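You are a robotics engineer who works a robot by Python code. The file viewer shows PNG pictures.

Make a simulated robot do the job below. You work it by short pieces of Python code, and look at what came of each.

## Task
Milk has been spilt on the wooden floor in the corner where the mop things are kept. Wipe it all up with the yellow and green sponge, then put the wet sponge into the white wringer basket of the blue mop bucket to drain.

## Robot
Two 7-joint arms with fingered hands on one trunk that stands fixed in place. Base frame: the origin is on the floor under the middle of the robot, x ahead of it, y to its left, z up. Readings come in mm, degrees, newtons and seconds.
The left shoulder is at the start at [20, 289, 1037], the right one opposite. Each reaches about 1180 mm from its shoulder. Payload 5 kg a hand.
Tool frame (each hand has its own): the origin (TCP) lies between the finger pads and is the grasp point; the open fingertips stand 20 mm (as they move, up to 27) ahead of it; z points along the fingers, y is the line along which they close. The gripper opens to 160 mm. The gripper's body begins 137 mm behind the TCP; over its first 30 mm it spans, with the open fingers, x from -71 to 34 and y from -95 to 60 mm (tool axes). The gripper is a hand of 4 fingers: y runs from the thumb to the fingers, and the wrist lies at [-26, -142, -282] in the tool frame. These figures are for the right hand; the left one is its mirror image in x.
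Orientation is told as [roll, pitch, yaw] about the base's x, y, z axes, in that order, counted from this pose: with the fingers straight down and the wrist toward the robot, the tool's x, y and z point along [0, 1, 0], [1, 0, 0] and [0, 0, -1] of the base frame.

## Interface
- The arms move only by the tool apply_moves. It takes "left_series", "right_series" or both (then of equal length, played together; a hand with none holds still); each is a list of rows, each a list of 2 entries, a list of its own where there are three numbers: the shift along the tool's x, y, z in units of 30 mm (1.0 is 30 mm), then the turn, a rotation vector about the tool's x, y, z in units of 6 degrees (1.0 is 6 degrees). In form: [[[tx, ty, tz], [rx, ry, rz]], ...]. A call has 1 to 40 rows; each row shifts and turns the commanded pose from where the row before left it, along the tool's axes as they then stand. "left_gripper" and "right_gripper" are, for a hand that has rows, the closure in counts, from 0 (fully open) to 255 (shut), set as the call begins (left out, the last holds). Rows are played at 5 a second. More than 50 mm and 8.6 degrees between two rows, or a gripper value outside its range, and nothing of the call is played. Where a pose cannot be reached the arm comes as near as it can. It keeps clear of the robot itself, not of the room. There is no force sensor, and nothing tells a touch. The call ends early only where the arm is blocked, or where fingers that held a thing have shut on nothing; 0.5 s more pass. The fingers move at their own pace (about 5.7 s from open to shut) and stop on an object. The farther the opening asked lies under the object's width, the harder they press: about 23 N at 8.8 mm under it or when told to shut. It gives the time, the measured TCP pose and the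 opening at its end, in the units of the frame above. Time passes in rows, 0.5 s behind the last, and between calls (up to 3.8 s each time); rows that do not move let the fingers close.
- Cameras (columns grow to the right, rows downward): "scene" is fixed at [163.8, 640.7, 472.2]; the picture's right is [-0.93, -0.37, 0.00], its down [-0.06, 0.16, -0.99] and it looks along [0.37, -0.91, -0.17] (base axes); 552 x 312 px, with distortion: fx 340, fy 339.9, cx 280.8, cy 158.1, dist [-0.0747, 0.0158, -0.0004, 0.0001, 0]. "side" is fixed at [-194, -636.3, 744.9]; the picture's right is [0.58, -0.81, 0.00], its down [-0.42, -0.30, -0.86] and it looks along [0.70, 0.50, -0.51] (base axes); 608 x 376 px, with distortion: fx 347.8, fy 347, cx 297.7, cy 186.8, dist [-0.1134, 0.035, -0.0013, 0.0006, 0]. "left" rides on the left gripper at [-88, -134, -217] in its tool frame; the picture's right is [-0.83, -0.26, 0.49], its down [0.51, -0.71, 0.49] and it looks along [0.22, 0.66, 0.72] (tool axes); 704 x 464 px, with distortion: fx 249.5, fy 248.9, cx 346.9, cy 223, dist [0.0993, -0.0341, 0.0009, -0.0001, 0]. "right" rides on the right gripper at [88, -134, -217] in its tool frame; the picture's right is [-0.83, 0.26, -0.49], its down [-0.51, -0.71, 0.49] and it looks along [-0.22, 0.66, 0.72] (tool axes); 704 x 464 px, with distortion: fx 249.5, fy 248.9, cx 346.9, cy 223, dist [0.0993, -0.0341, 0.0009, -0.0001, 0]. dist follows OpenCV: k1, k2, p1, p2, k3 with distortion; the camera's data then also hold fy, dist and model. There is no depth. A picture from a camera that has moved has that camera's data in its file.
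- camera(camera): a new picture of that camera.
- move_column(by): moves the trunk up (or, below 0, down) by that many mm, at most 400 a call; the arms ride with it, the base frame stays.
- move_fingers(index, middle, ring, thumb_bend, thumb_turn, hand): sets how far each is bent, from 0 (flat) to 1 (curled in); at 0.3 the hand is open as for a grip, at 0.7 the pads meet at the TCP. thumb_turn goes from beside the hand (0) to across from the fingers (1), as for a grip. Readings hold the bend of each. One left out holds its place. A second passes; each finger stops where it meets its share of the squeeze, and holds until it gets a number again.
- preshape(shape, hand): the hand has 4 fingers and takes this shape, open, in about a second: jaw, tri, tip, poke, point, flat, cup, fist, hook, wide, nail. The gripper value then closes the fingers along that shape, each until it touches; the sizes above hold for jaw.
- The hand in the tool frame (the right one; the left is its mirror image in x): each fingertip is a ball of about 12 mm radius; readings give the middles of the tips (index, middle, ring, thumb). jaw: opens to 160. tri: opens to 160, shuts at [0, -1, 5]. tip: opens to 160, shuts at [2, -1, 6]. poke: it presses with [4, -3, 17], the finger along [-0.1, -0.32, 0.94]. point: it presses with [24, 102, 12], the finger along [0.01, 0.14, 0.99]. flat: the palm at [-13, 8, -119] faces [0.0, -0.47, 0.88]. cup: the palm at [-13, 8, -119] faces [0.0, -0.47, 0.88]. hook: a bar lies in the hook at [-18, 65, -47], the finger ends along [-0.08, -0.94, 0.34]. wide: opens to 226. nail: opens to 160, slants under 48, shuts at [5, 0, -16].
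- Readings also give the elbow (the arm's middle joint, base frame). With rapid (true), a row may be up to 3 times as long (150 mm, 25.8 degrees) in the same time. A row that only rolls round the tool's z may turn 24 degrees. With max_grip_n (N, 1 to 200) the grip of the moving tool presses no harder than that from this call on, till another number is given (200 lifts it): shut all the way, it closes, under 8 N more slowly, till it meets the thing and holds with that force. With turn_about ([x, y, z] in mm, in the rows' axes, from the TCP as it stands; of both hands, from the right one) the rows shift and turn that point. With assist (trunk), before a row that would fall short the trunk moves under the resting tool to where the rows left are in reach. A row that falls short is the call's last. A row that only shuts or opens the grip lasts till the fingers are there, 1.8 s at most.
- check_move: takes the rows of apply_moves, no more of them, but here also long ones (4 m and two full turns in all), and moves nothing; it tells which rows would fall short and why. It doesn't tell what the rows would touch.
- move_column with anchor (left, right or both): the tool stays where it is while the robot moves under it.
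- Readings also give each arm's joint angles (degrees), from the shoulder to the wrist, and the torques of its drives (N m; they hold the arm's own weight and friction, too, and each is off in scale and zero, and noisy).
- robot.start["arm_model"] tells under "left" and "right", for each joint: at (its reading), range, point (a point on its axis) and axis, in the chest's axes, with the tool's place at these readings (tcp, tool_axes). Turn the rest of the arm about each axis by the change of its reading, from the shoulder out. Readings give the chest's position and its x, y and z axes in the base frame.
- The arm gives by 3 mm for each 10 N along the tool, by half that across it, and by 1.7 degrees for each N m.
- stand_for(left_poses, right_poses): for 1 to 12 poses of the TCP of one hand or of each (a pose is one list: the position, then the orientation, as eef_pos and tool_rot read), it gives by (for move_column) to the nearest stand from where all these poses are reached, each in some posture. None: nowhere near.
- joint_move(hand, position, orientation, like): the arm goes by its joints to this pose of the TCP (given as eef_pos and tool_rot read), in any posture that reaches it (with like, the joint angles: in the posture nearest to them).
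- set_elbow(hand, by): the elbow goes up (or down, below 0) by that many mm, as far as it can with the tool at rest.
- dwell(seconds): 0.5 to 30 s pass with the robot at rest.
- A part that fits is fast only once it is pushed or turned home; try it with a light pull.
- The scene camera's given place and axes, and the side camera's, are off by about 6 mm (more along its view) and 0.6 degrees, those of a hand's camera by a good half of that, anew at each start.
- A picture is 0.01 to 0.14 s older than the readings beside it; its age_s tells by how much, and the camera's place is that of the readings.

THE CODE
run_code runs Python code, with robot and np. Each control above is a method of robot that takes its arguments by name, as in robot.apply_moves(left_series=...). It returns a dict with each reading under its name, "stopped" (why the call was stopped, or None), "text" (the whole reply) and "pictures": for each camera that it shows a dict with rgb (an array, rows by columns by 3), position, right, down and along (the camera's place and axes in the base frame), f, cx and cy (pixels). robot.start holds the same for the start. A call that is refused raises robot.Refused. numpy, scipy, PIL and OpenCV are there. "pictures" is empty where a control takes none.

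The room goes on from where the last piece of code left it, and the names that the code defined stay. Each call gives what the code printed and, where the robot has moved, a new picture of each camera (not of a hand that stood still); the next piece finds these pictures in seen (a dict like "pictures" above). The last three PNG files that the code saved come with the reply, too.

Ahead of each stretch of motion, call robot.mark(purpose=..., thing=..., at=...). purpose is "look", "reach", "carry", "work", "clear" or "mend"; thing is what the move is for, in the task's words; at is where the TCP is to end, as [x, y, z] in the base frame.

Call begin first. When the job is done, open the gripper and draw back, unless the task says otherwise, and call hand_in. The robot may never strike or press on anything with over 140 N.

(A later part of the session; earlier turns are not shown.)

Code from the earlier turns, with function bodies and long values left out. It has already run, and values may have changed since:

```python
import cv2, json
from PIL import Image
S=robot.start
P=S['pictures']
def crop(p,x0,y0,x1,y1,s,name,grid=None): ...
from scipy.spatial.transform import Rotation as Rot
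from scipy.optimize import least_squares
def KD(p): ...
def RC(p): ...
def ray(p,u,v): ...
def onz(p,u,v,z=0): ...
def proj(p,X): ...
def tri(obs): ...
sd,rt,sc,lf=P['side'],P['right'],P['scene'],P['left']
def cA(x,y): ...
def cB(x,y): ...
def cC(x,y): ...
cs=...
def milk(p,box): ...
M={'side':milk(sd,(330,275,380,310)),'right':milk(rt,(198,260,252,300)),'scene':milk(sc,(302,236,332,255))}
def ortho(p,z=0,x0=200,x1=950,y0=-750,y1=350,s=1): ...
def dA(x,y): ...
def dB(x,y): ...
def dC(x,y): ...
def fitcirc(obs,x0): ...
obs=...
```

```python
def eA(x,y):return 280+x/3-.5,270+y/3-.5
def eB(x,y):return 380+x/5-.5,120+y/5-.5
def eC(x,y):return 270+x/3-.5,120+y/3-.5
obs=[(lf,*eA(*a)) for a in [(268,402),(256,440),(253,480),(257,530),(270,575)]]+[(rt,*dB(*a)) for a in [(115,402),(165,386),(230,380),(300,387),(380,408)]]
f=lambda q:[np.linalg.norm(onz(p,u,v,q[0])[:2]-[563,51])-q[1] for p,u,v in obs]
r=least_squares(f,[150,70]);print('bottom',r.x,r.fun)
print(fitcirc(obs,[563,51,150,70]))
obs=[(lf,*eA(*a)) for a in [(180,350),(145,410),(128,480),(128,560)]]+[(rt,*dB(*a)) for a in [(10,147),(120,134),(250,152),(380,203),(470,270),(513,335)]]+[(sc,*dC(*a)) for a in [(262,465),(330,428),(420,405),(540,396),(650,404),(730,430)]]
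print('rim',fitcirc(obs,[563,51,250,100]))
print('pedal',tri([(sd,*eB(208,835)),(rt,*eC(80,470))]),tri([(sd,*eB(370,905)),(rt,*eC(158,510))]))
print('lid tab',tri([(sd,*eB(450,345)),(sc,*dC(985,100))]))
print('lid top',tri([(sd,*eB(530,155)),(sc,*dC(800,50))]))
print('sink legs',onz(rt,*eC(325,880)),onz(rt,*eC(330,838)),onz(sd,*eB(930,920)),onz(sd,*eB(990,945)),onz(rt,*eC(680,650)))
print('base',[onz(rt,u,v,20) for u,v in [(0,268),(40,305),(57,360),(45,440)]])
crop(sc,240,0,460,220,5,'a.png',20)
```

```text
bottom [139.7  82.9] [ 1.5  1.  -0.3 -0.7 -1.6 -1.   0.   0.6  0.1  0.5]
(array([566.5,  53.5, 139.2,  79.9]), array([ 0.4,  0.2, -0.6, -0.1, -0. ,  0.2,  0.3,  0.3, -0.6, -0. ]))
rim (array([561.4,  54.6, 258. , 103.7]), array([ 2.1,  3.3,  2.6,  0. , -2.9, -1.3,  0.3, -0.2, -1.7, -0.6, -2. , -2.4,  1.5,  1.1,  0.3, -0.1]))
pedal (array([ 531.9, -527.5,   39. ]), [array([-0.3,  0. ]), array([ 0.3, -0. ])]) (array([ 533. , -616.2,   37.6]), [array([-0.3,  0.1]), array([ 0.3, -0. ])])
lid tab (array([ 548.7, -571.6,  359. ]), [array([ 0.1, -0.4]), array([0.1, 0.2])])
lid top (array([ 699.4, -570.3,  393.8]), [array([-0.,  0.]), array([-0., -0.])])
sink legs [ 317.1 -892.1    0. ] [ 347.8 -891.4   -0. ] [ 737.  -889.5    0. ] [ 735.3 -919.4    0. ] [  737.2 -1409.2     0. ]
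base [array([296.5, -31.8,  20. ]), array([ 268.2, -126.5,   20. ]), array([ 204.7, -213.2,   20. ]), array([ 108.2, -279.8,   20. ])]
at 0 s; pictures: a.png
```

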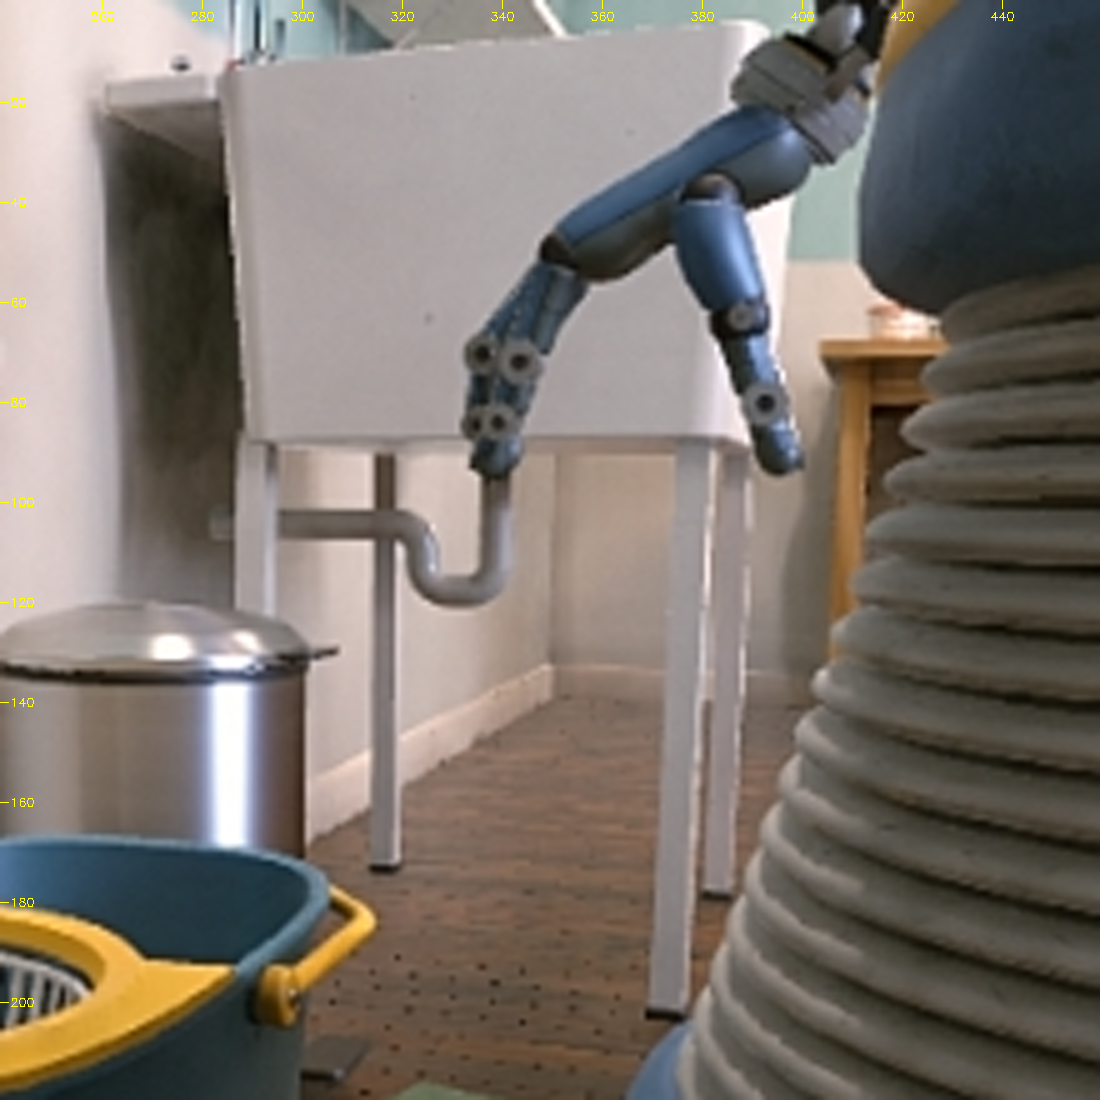

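```python
from scipy.interpolate import CubicSpline, PchipInterpolator
R0=np.array([[0,1,0],[1,0,0],[0,0,-1.]]).T
def Rm(rpy): return Rot.from_euler('xyz',rpy,degrees=True).as_matrix()@R0
def rows_from(poses):
    out=[]
    for a,b in zip(poses[:-1],poses[1:]):
        Ra,Rb=Rm(a[3:]),Rm(b[3:])
        out.append([list(map(float,Ra.T@(np.array(b[:3])-a[:3])/30)),list(map(float,Rot.from_matrix(Ra.T@Rb).as_rotvec(degrees=True)/6))])
    return out
def smooth(wps,step=35,ramp=3,n=None):
    W=np.array(wps,float); d=np.maximum(np.linalg.norm(np.diff(W[:,:3],axis=0),axis=1),np.linalg.norm(np.diff(W[:,3:],axis=0),axis=1)*step/7)
    s=np.r_[0,np.cumsum(d)]; f=PchipInterpolator(s,W)
    if n is None: n=int(np.ceil(s[-1]/step))+ramp
    w=np.array([min(1,(i+1)/(ramp+1),(n-i)/(ramp+1)) for i in range(n)]); t=np.r_[0,np.cumsum(w)]/w.sum()*s[-1]
    return f(t)
def show(r,h='right'):
    print('stopped',r['stopped'],'t',r['time_s'])
    for k in ['eef_pos','tool_rot','opening','bend','fingertips','joint angles','joint torques','elbow']: print(' ',k,r.get(h+'_'+k))
    print('  chest',r.get('chest position'))
cmd=np.array(list(S['right_eef_pos'])+list(S['right_tool_rot']))
p1=smooth([cmd,[405,-509,230,0,0,-13],[434,-517.5,95,0,0,-15.6]],38)
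print(p1)
print(robot.check_move(right_series=rows_from(p1))['text'])
full=[cmd,[434,-517.5,95,0,0,-15.6],[436,-518,30,0,0,-15.6],[445,-465,40,0,0,0],[445,-325,28,0,0,0],[420,-400,150,0,0,0],[420,-380,345,0,0,0],[450,-100,350,0,0,0],[560,53,340,0,0,0],[560,53,172,0,0,0]]
print(robot.check_move(right_series=rows_from(np.array(full,float)))['text'])
# finger joints from scene picture
def ony(p,u,v,y):
    o,d=ray(p,u,v); return o+d*(y-o[1])/d[1]
def fC(x,y):return 240+x/5-.5,y/5-.5
for n,(a,xx) in {'midPIP':((482,354),-21),'idxPIP':((520,361),12),'midDIP':((476,424),-20),'idxDIP':((498,422),11),'idxtip':((492,460),11),'MCP':((558,250),14),'thCMC':((708,190),5),'thMCP':((741,317),3),'thIP':((765,403),2),'thtip':((780,455),0)}.items():
    print(n,Rm(cmd[3:]).T@(ony(sc,*fC(*a),cmd[1]+xx)-cmd[:3]))
```

```text
[[ 331.6 -499.8  500.2    0.2    0.1    0. ]
 [ 334.2 -499.9  491.9    0.2    0.1   -0.6]
 [ 339.3 -500.2  475.2    0.2    0.1   -1.7]
 [ 346.8 -500.8  450.1    0.1    0.1   -3.2]
 [ 356.5 -501.7  416.5    0.1    0.1   -5.2]
 [ 365.9 -502.7  383.     0.1    0.    -7. ]
 [ 375.  -503.9  349.3    0.     0.    -8.7]
 [ 383.8 -505.3  315.6    0.     0.   -10.1]
 [ 392.4 -506.7  281.8    0.     0.   -11.4]
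 [ 400.7 -508.2  248.     0.     0.   -12.5]
 [ 408.7 -509.8  214.2    0.     0.   -13.4]
 [ 416.3 -511.7  180.2    0.     0.   -14.2]
 [ 423.6 -513.9  146.2    0.     0.   -14.9]
 [ 428.9 -515.7  120.6    0.     0.   -15.3]
 [ 432.3 -516.9  103.5    0.     0.   -15.5]
 [ 434.  -517.5   95.     0.     0.   -15.6]]
every row is in reach
right fingertips at the last pose, as now bent (base frame): [[525.0, -532.0, 92.0], [518.0, -561.0, 91.0], [511.0, -589.0, 98.0], [344.0, -493.0, 94.0]]
every row is in reach
right fingertips at the last pose, as now bent (base frame): [[651.0, 64.0, 168.0], [652.0, 34.0, 167.0], [653.0, 5.0, 173.0], [467.0, 53.0, 170.0]]
midPIP [-20.8  99.3 -68.9]
idxPIP [ 12.2  66.4 -60.9]
midDIP [-19.9 102.3 -22.2]
idxDIP [ 11.1  80.3 -21.9]
idxtip [11.  83.8  2.9]
MCP [  14.5   42.9 -130.1]
thCMC [   5.6  -48.9 -164.1]
thMCP [  3.3 -71.7 -85.7]
thIP [  2.1 -88.4 -32.3]
thtip [ -0.  -98.8   0. ]
at 0 s; pictures: scene, side
```

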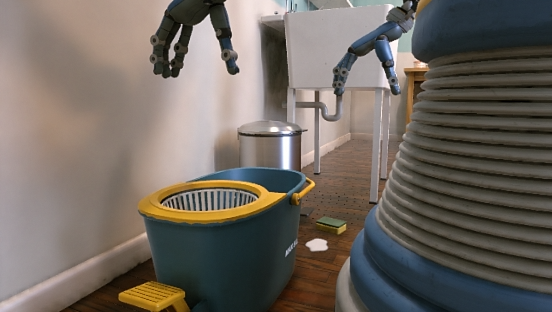

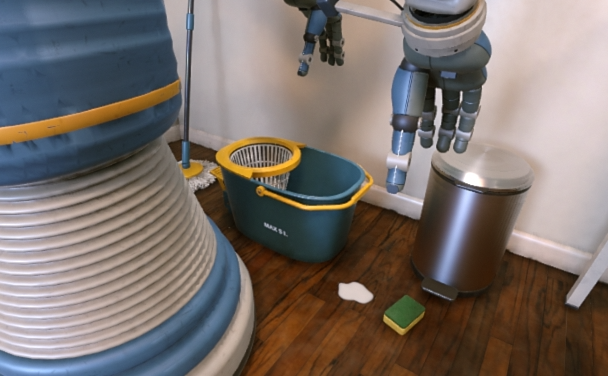

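```python
robot.mark(purpose='reach',thing='yellow and green sponge',at=[436,-518,33])
r=robot.preshape(shape='tri',hand='right'); show(r)
def play(path,**kw):
    global cmd,last
    last=robot.apply_moves(right_series=rows_from(np.array(path,float)),**kw); cmd=np.array(path[-1],float); show(last); print('  cmd',cmd); return last
r=play(p1,right_gripper=66)
crop(r['pictures']['right'],200,150,480,400,4,'a.png',20)
crop(r['pictures']['side'],310,200,480,360,6,'b.png',10)
crop(r['pictures']['scene'],280,130,400,270,7,'c.png',10)
```

```text
stopped None t 0.9
  eef_pos [331.9, -499.4, 500.7]
  tool_rot [0.2, 0.2, 0.0]
  opening 158.0
  bend [0.31, 0.3, 0.94, 0.3, 0.97]
  fingertips [[15.2, 91.2, 5.1], [-15.3, 91.7, 5.9], [-44.7, -10.4, -84.5], [-0.1, -92.6, 2.9]]
  joint angles [116.0, 35.8, -29.5, 137.1, -39.9, 64.7, -10.1]
  joint torques [23.97, -10.14, -1.68, 4.05, -1.0, 3.77, 0.17]
  elbow [350.3, -564.3, 1165.7]
  chest [5.8, -4.3, 1035.1]
stopped None t 5.5
  eef_pos [435.1, -516.9, 97.5]
  tool_rot [-0.1, -0.1, -15.9]
  opening 117.4
  bend [0.41, 0.4, 0.95, 0.41, 0.99]
  fingertips [[14.7, 71.2, 6.2], [-15.4, 72.1, 5.5], [-44.8, -11.4, -87.1], [0.1, -72.4, 5.7]]
  joint angles [57.7, 27.7, 11.0, 71.9, -15.8, 48.7, 2.6]
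  joint torques [28.98, 10.87, -1.22, -1.08, 0.03, 3.66, 0.19]
  elbow [338.8, -489.3, 792.8]
  chest [7.1, -2.6, 1036.1]
  cmd [ 434.  -517.5   95.     0.     0.   -15.6]
Traceback (most recent call last):
  File "code7", line 7, in <module>
    crop(r['pictures']['right'],200,150,480,400,4,'a.png',20)
         ~~~~~~~~~~~~~^^^^^^^^^
KeyError: 'right'
at 6 s; pictures: scene, right, side
```

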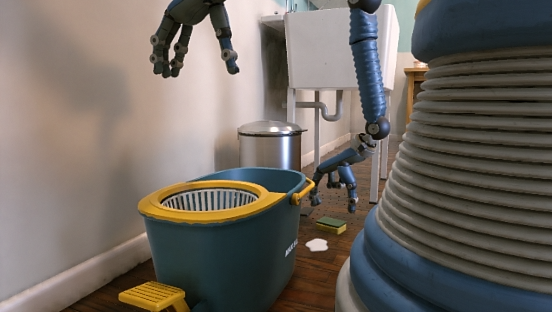

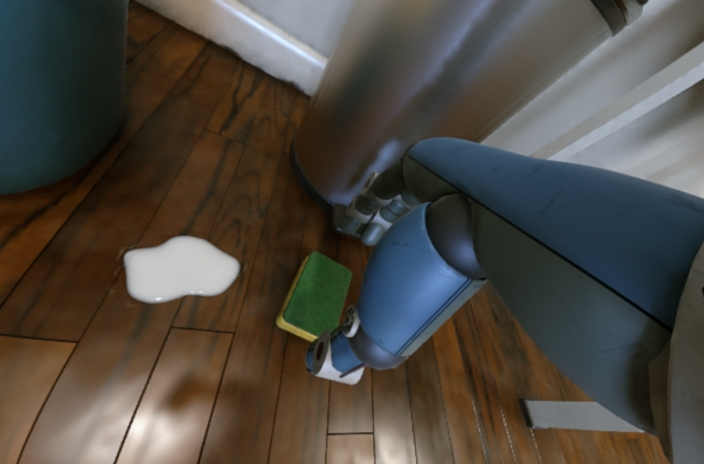

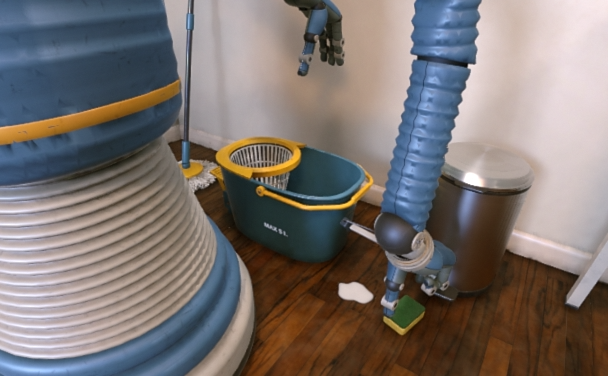

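```python
H=dict(seen)
crop(H['right'],260,180,420,390,5,'a.png',20)
crop(H['right'],90,215,270,330,6,'b.png',10)
crop(H['scene'],280,130,400,270,7,'c.png',10)
m=milk(H['right'],(115,228,250,310));M['close']=m;print(m.min(0),m.max(0))
```

```text
[ 408.5 -419.2    1. ] [ 485.2 -315.7    1. ]
at 6 s; pictures: a.png, b.png, c.png
```

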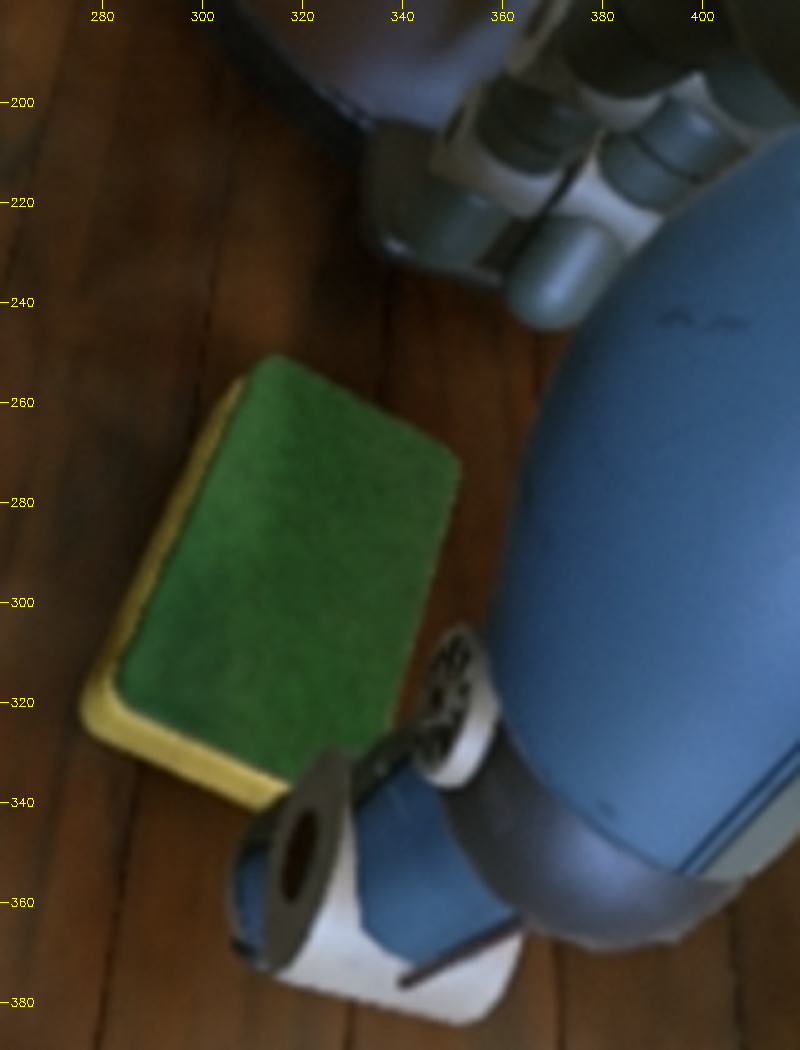

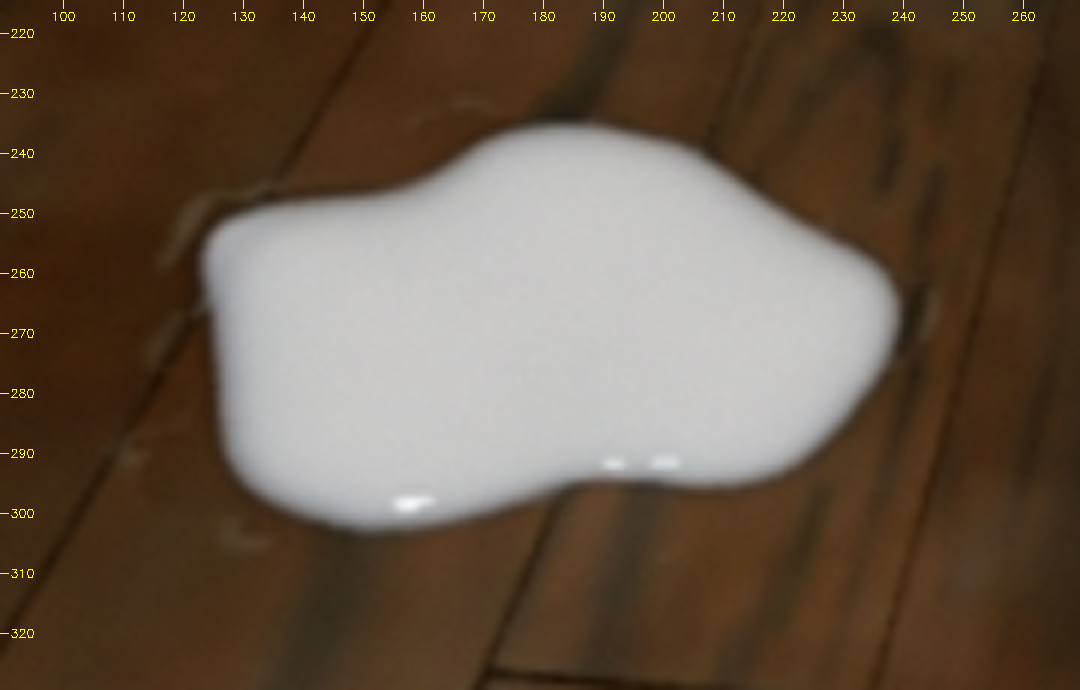

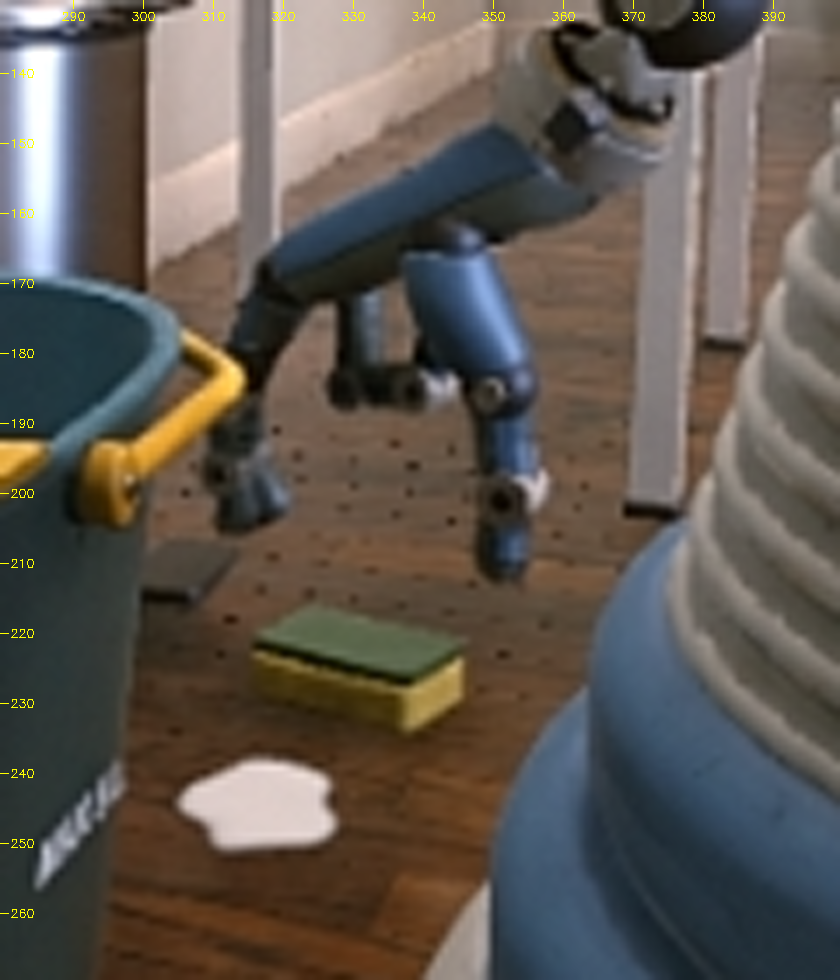

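```python
def gA(x,y):return 260+x/5-.5,180+y/5-.5
h=H['right'];T=np.array(last['right_eef_pos']);Rt=Rm(last['right_tool_rot'])
for z in (30,32,34):
    print(z)
    for n,pts in {'left':[(243,385),(125,655)],'far':[(300,362),(445,447)],'right':[(457,500),(395,715)],'near':[(135,712),(280,782)]}.items():
        print(n,[Rt.T@(onz(h,*gA(*a),z)-T) for a in pts])
print('bottom',[Rt.T@(onz(h,*gA(*a),0)-T) for a in [(100,742),(245,806),(85,685),(228,388)]])
for t in last['right_fingertips']:
    X=T+Rt@t; print(X,(proj(h,X)[0]+.5-[260,180])*5,(proj(H['scene'],X)[0]+.5-[280,130])*7)
print(tri([(h,*gA(265,343)),(sc,*cC(357,266)),(sd,*cA(690,272))]))
```

```text
30
left [array([34.7, 37.9, 67.5]), array([ 33.5, -35.9,  67.4])]
far [array([23. , 52.8, 67.6]), array([-24.8,  51.8,  67.6])]
right [array([-32.8,  38.8,  67.6]), array([-32.6, -21.1,  67.5])]
near [array([ 26.3, -45.6,  67.4]), array([-10.3, -45.7,  67.4])]
32
left [array([35.1, 36.7, 65.5]), array([ 33.9, -36.6,  65.4])]
far [array([23.5, 51.4, 65.5]), array([-24.1,  50.5,  65.6])]
right [array([-31.9,  37.6,  65.6]), array([-31.7, -21.9,  65.5])]
near [array([ 26.7, -46.2,  65.4]), array([ -9.6, -46.3,  65.4])]
34
left [array([35.4, 35.5, 63.5]), array([ 34.2, -37.3,  63.4])]
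far [array([23.9, 50.1, 63.5]), array([-23.3,  49.2,  63.6])]
right [array([-31.1,  36.3,  63.6]), array([-30.9, -22.7,  63.5])]
near [array([ 27.1, -46.8,  63.4]), array([ -9. , -46.9,  63.4])]
bottom [array([ 24.7, -45.3,  97.4]), array([-14.1, -44.6,  97.4]), array([ 33.7, -35.6,  97.4]), array([32.9, 52.8, 97.5])]
[ 507.6 -522.3   91.4] [454.1 219.6] [228.6 518.2]
[ 500.2 -551.5   92.2] [554.7 275.6] [257.5 503.2]
[ 411.8 -556.7  184.7] [926.4 489.9] [427.7 347.9]
[ 365.5 -497.    91.7] [317.4 853.6] [487.8 563.5]
(array([ 490.6, -499.6,   33.4]), [array([1.3, 2. ]), array([-0.7, -0.1]), array([-0.6, -0.3])])
at 6 s; pictures: none, as the robot has not moved
```

```python
robot.mark(purpose='reach',thing='yellow and green sponge',at=[437,-517,27])
r=play(smooth([cmd,[436,-517.6,25,0,0,-15.6]],20,ramp=2))
r=play([cmd,cmd],right_gripper=122)
```

```text
stopped None t 7.4
  eef_pos [434.1, -518.8, 28.1]
  tool_rot [-0.1, 0.0, -16.0]
  opening 117.3
  bend [0.41, 0.4, 0.95, 0.41, 0.99]
  fingertips [[14.7, 71.2, 6.2], [-14.6, 71.2, 5.4], [-44.8, -11.4, -87.1], [0.1, -72.4, 5.7]]
  joint angles [46.0, 23.5, 13.7, 53.0, -16.5, 41.5, 7.5]
  joint torques [27.36, 11.89, -1.32, -5.1, 0.22, 4.09, 0.26]
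  elbow [294.5, -459.4, 727.3]
  chest [7.0, -2.5, 1036.1]
  cmd [ 436.  -517.6   25.     0.     0.   -15.6]
stopped None t 9.1
  eef_pos [435.1, -518.1, 28.2]
  tool_rot [-0.1, -0.1, -15.9]
  opening 70.5
  bend [0.53, 0.53, 1.0, 0.52, 1.0]
  fingertips [[14.9, 47.1, 6.4], [-14.9, 46.9, 6.0], [-45.0, -10.4, -99.2], [-0.4, -50.4, 4.8]]
  joint angles [46.0, 23.5, 13.7, 53.0, -16.5, 41.5, 7.4]
  joint torques [25.36, 12.02, -1.98, -3.85, 0.12, 3.37, 0.18]
  elbow [294.5, -459.4, 727.3]
  chest [6.9, -2.4, 1036.1]
  cmd [ 436.  -517.6   25.     0.     0.   -15.6]
at 9 s; pictures: scene, right, side
```

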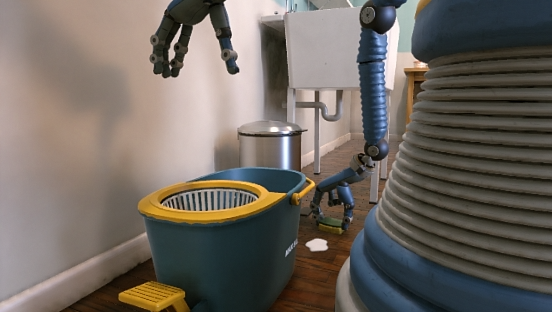

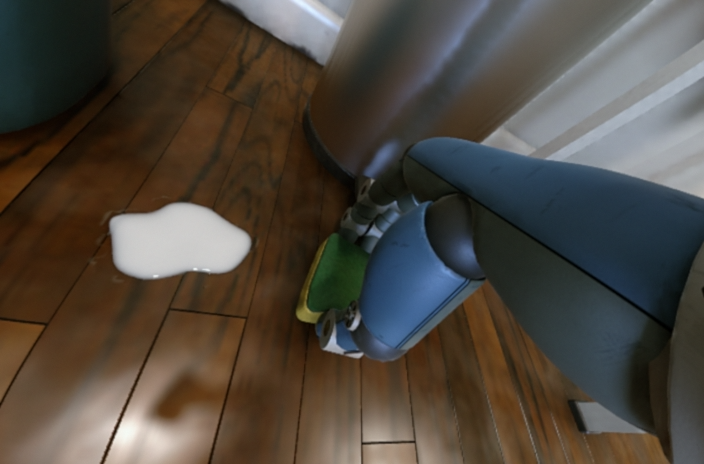

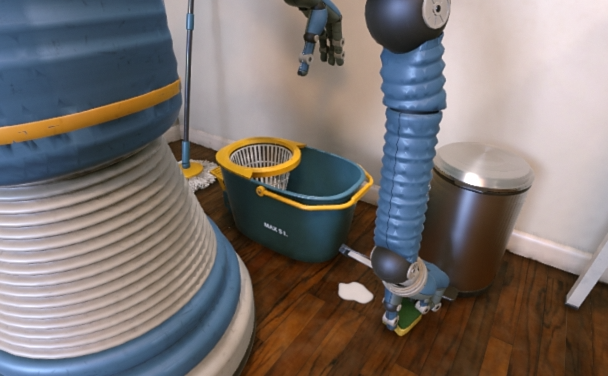

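```python
G=dict(seen)
crop(G['right'],270,180,420,370,6,'a.png',20)
crop(G['side'],360,270,460,350,10,'b.png',10)
crop(G['scene'],295,180,370,250,12,'c.png',10)
print(last['text'])
```

```text
time_s: 9.1
left_eef_pos: [685.6, -93.5, 545.5]
left_tool_rot: [0.1, 0.1, 0.0]
left_opening: 159.7
left_shape: jaw
left_bend: [0.3, 0.3, 0.3, 0.3, 0.97]
left_fingertips: [[-11.6, 91.2, 4.8], [19.7, 92.2, 6.7], [47.7, 92.7, -0.1], [0.3, -93.1, 2.8]]
left_joint angles: [103.3, -4.7, 44.7, 89.6, 59.0, 50.9, -64.4]
left_joint torques: [49.3, -5.51, 15.33, -11.8, -1.81, 0.3, 1.03]
left_elbow: [457.8, 228.0, 1116.3]
right_eef_pos: [435.1, -518.1, 28.2]
right_tool_rot: [-0.1, -0.1, -15.9]
right_opening: 70.5
right_shape: tri
right_bend: [0.53, 0.53, 1.0, 0.52, 1.0]
right_fingertips: [[14.9, 47.1, 6.4], [-14.9, 46.9, 6.0], [-45.0, -10.4, -99.2], [-0.4, -50.4, 4.8]]
right_joint angles: [46.0, 23.5, 13.7, 53.0, -16.5, 41.5, 7.4]
right_joint torques: [25.36, 12.02, -1.98, -3.85, 0.12, 3.37, 0.18]
right_elbow: [294.5, -459.4, 727.3]
right joints allow a turn about the tool's z of: [100.0, -50.0]
trunk travel left (down, up): [-39.0, 651.0]
chest position: [6.9, -2.4, 1036.1]
chest axes: [[1.0, 0.0001, -0.0069], [0.0, 1.0, 0.0032], [0.0069, -0.0032, 1.0]]
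at 9 s; pictures: a.png, b.png, c.png
```

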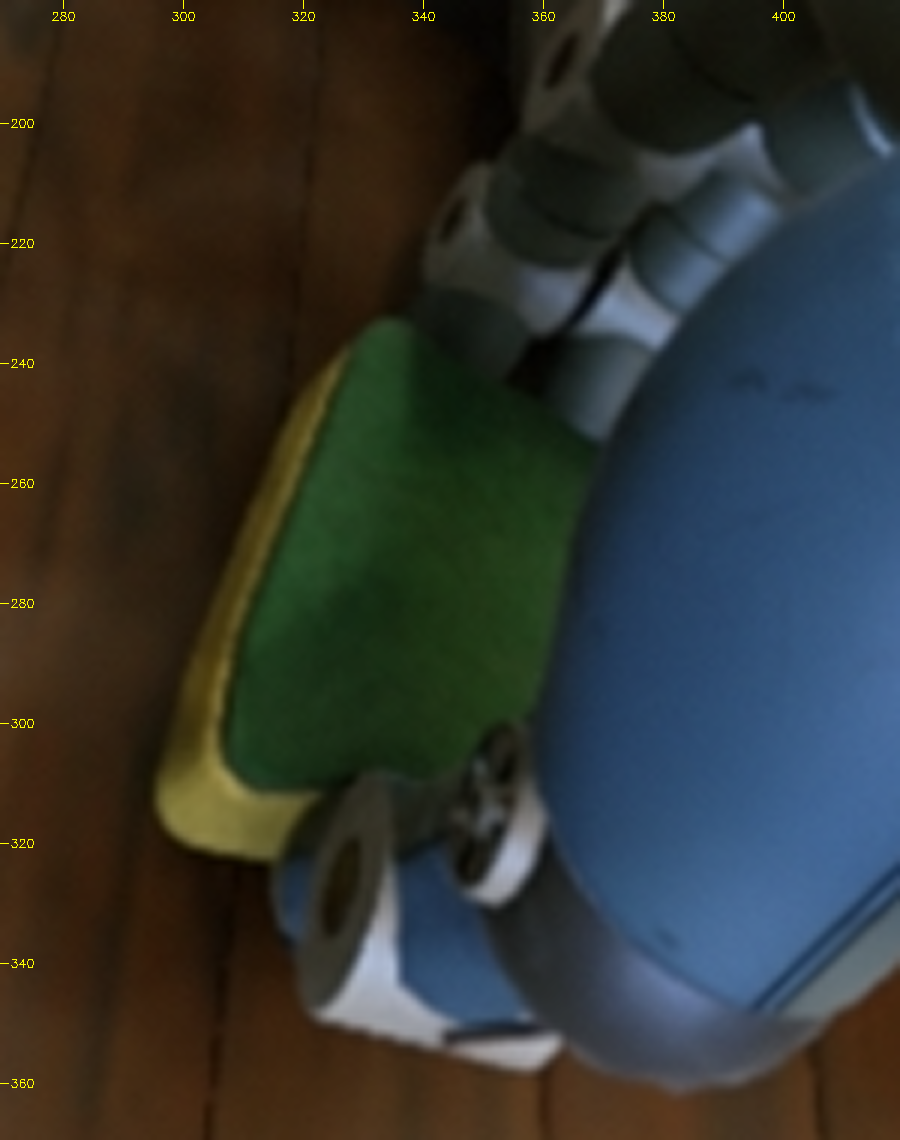

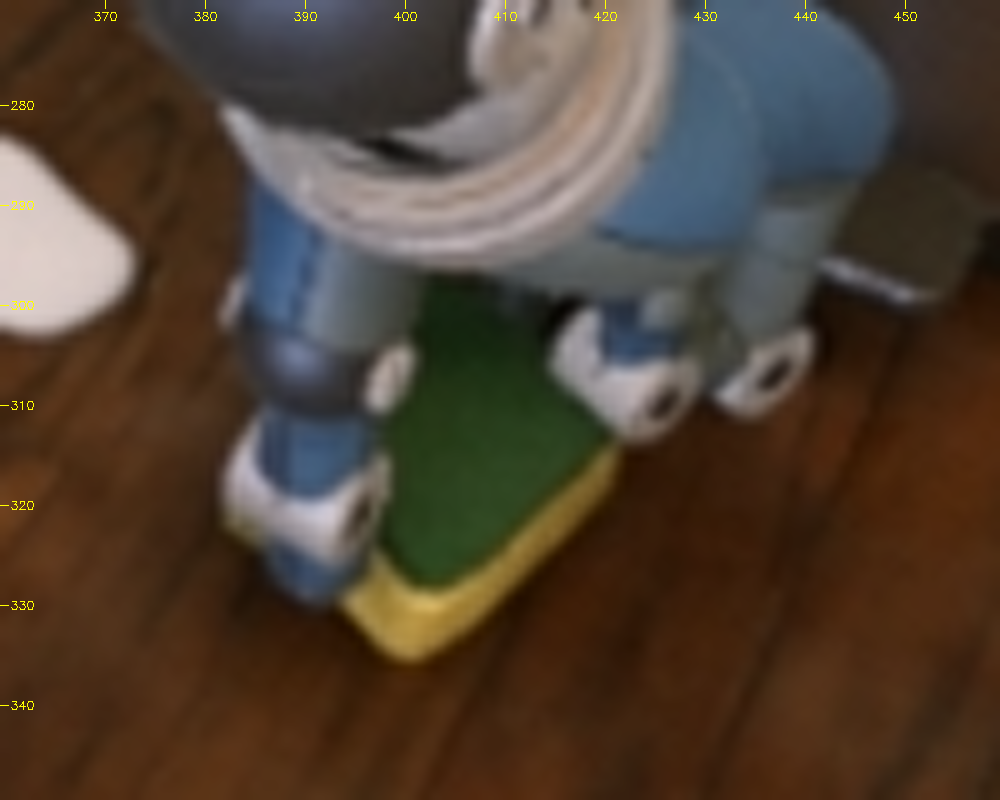

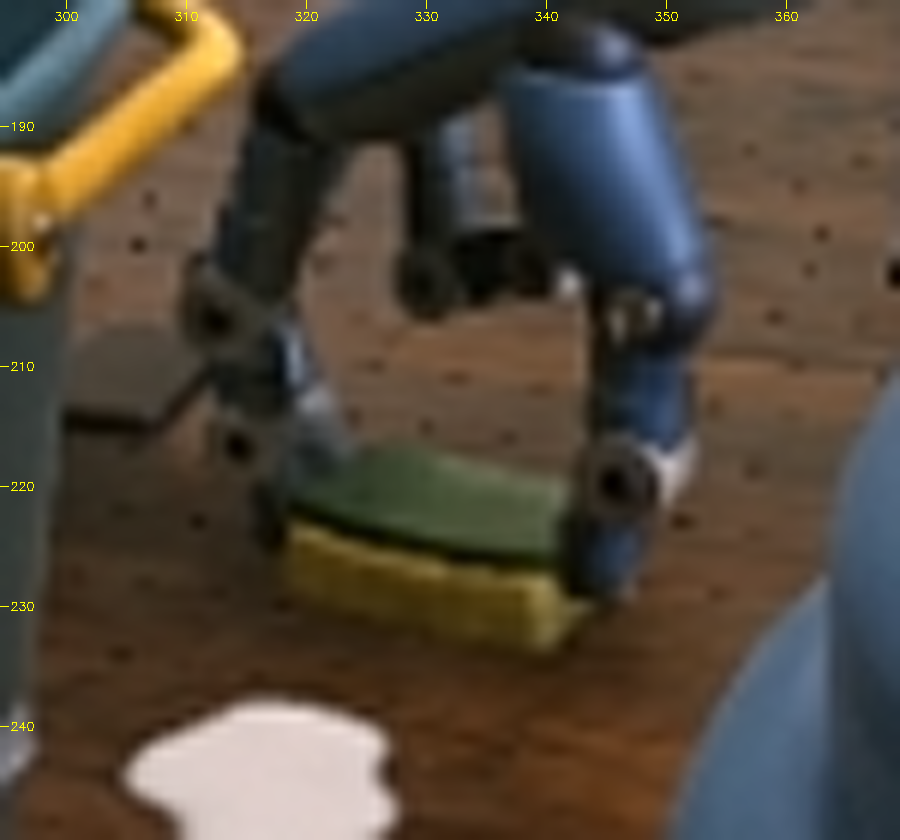

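```python
robot.mark(purpose='carry',thing='yellow and green sponge, to the edge of the milk',at=[446,-460,25])
p=smooth([cmd,[438,-508,35,0,0,-13],[444,-474,35,0,0,-3],[446.5,-460,21.5,0,0,0]],14,ramp=1)
print(p)
r=play(p)
def closeups():
    global G
    G={k:robot.camera(camera=k)['pictures'][k] for k in ('right','side','scene')}
    crop(G['right'],120,150,480,400,3,'a.png',20)
    crop(G['side'],305,240,445,350,8,'b.png',10)
    crop(G['scene'],280,185,370,275,10,'c.png',10)
closeups()
```

```text
[[ 436.  -517.6   25.     0.     0.   -15.6]
 [ 436.9 -513.3   31.5    0.     0.   -14.4]
 [ 439.1 -502.3   35.     0.     0.   -11.3]
 [ 441.6 -488.1   35.     0.     0.    -7. ]
 [ 443.9 -474.7   35.     0.     0.    -3.2]
 [ 445.7 -464.4   28.     0.     0.    -0.8]
 [ 446.5 -460.    21.5    0.     0.    -0. ]]
stopped None t 10.8
  eef_pos [447.1, -462.4, 23.2]
  tool_rot [0.0, 0.2, -0.2]
  opening 73.6
  bend [0.52, 0.52, 0.96, 0.5, 1.0]
  fingertips [[16.3, 46.7, 7.0], [-14.8, 48.2, 6.0], [-44.8, -11.2, -88.0], [-1.1, -53.8, 4.5]]
  joint angles [46.5, 20.3, 10.1, 51.7, -27.3, 41.8, 7.3]
  joint torques [26.09, 7.57, 0.2, -3.37, -0.12, 3.5, 0.27]
  elbow [303.4, -438.9, 724.5]
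  chest [6.9, -2.1, 1036.1]
  cmd [ 446.5 -460.    21.5    0.     0.    -0. ]
at 11 s; pictures: scene, right, side, a.png, b.png, c.png
```

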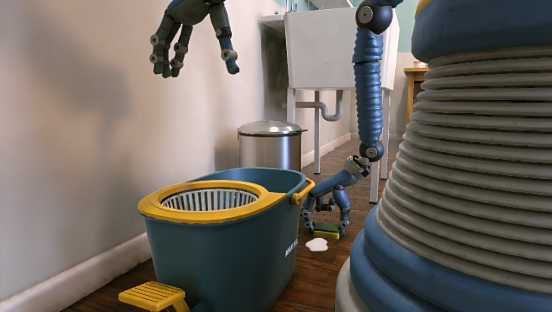

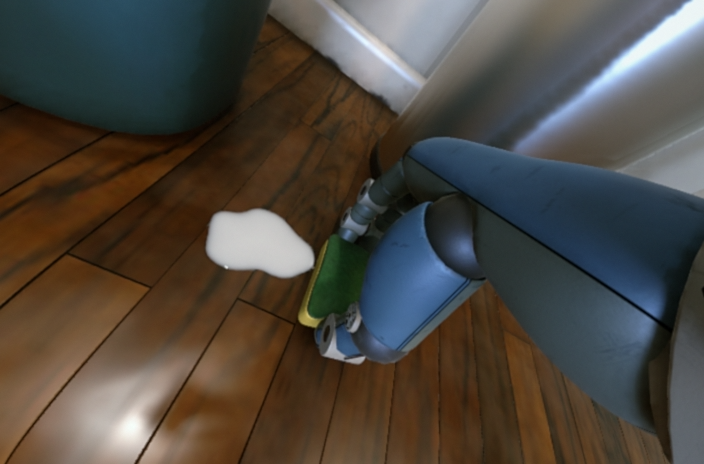

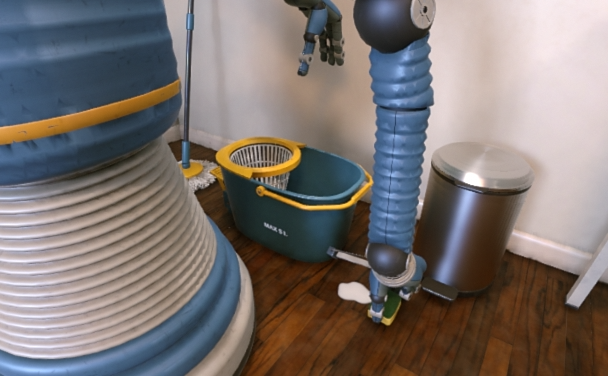

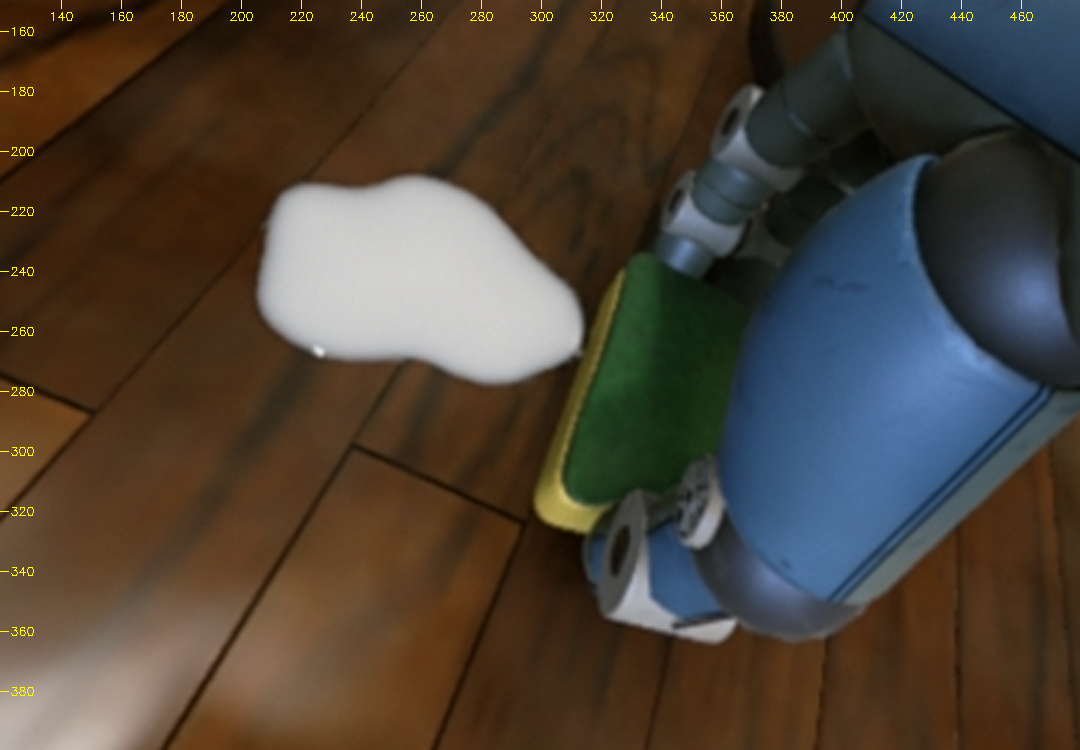

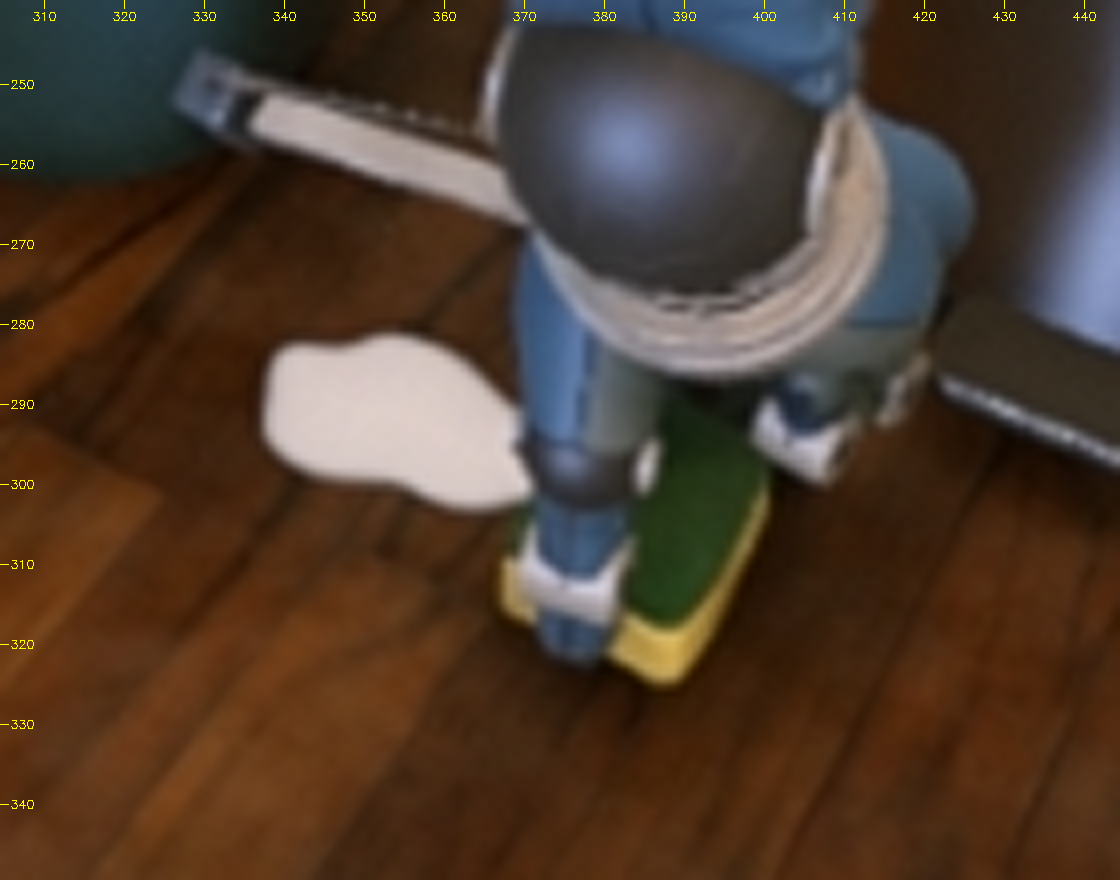

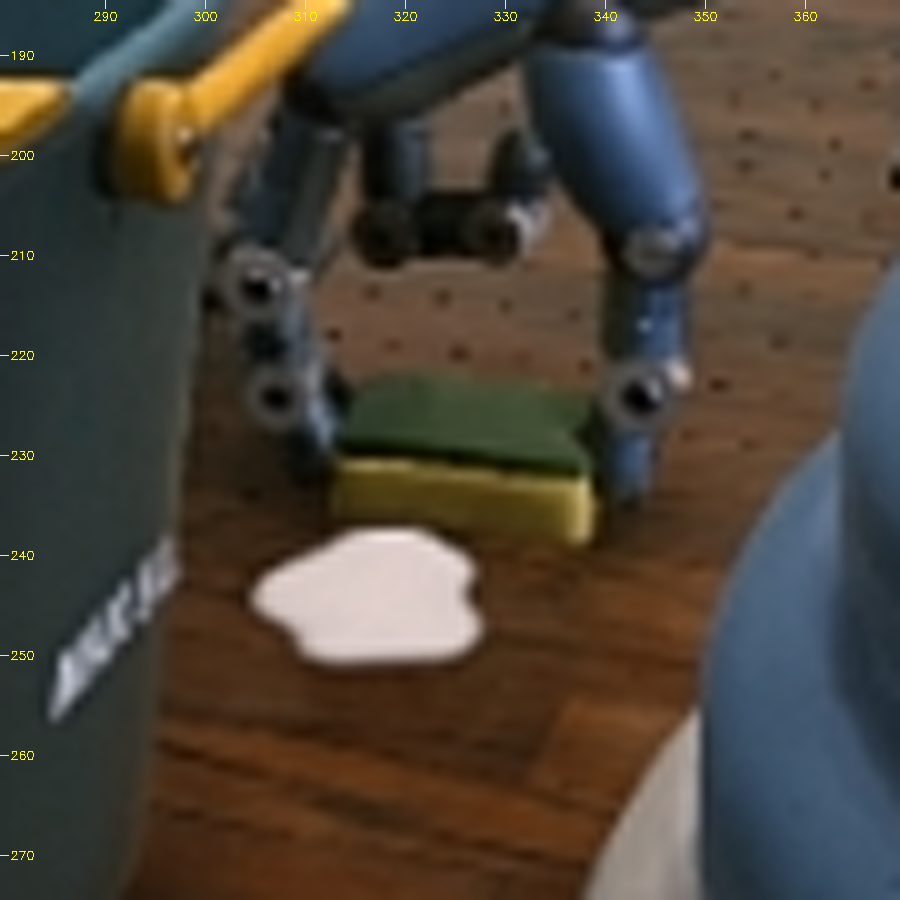

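```python
print(onz(G['scene'],312.3,236.3),onz(G['scene'],338.3,238.5))
robot.mark(purpose='work',thing='spilt milk',at=[449,-325,23])
p=smooth([cmd,[448.5,-430,21.5,0,0,0],[448.5,-323,21.5,0,0,0]],6,ramp=2)
print(len(p))
r=play(p)
closeups()
```

```text
[ 479.8 -437.3   -0. ] [ 390.8 -451.4    0. ]
26
stopped None t 16.2
  eef_pos [448.4, -325.0, 24.2]
  tool_rot [0.0, 0.0, -0.3]
  opening 73.5
  bend [0.52, 0.52, 0.96, 0.5, 1.0]
  fingertips [[16.3, 46.7, 7.0], [-15.1, 48.3, 6.8], [-44.8, -11.2, -88.0], [-1.1, -53.8, 4.5]]
  joint angles [48.8, 11.8, 12.9, 58.8, -11.9, 45.6, -6.6]
  joint torques [28.04, 1.45, 1.41, -1.2, -0.67, 3.37, 0.29]
  elbow [329.1, -371.0, 721.7]
  chest [7.5, -3.1, 1036.7]
  cmd [ 448.5 -323.    21.5    0.     0.     0. ]
at 16 s; pictures: scene, right, side, a.png, b.png, c.png
```

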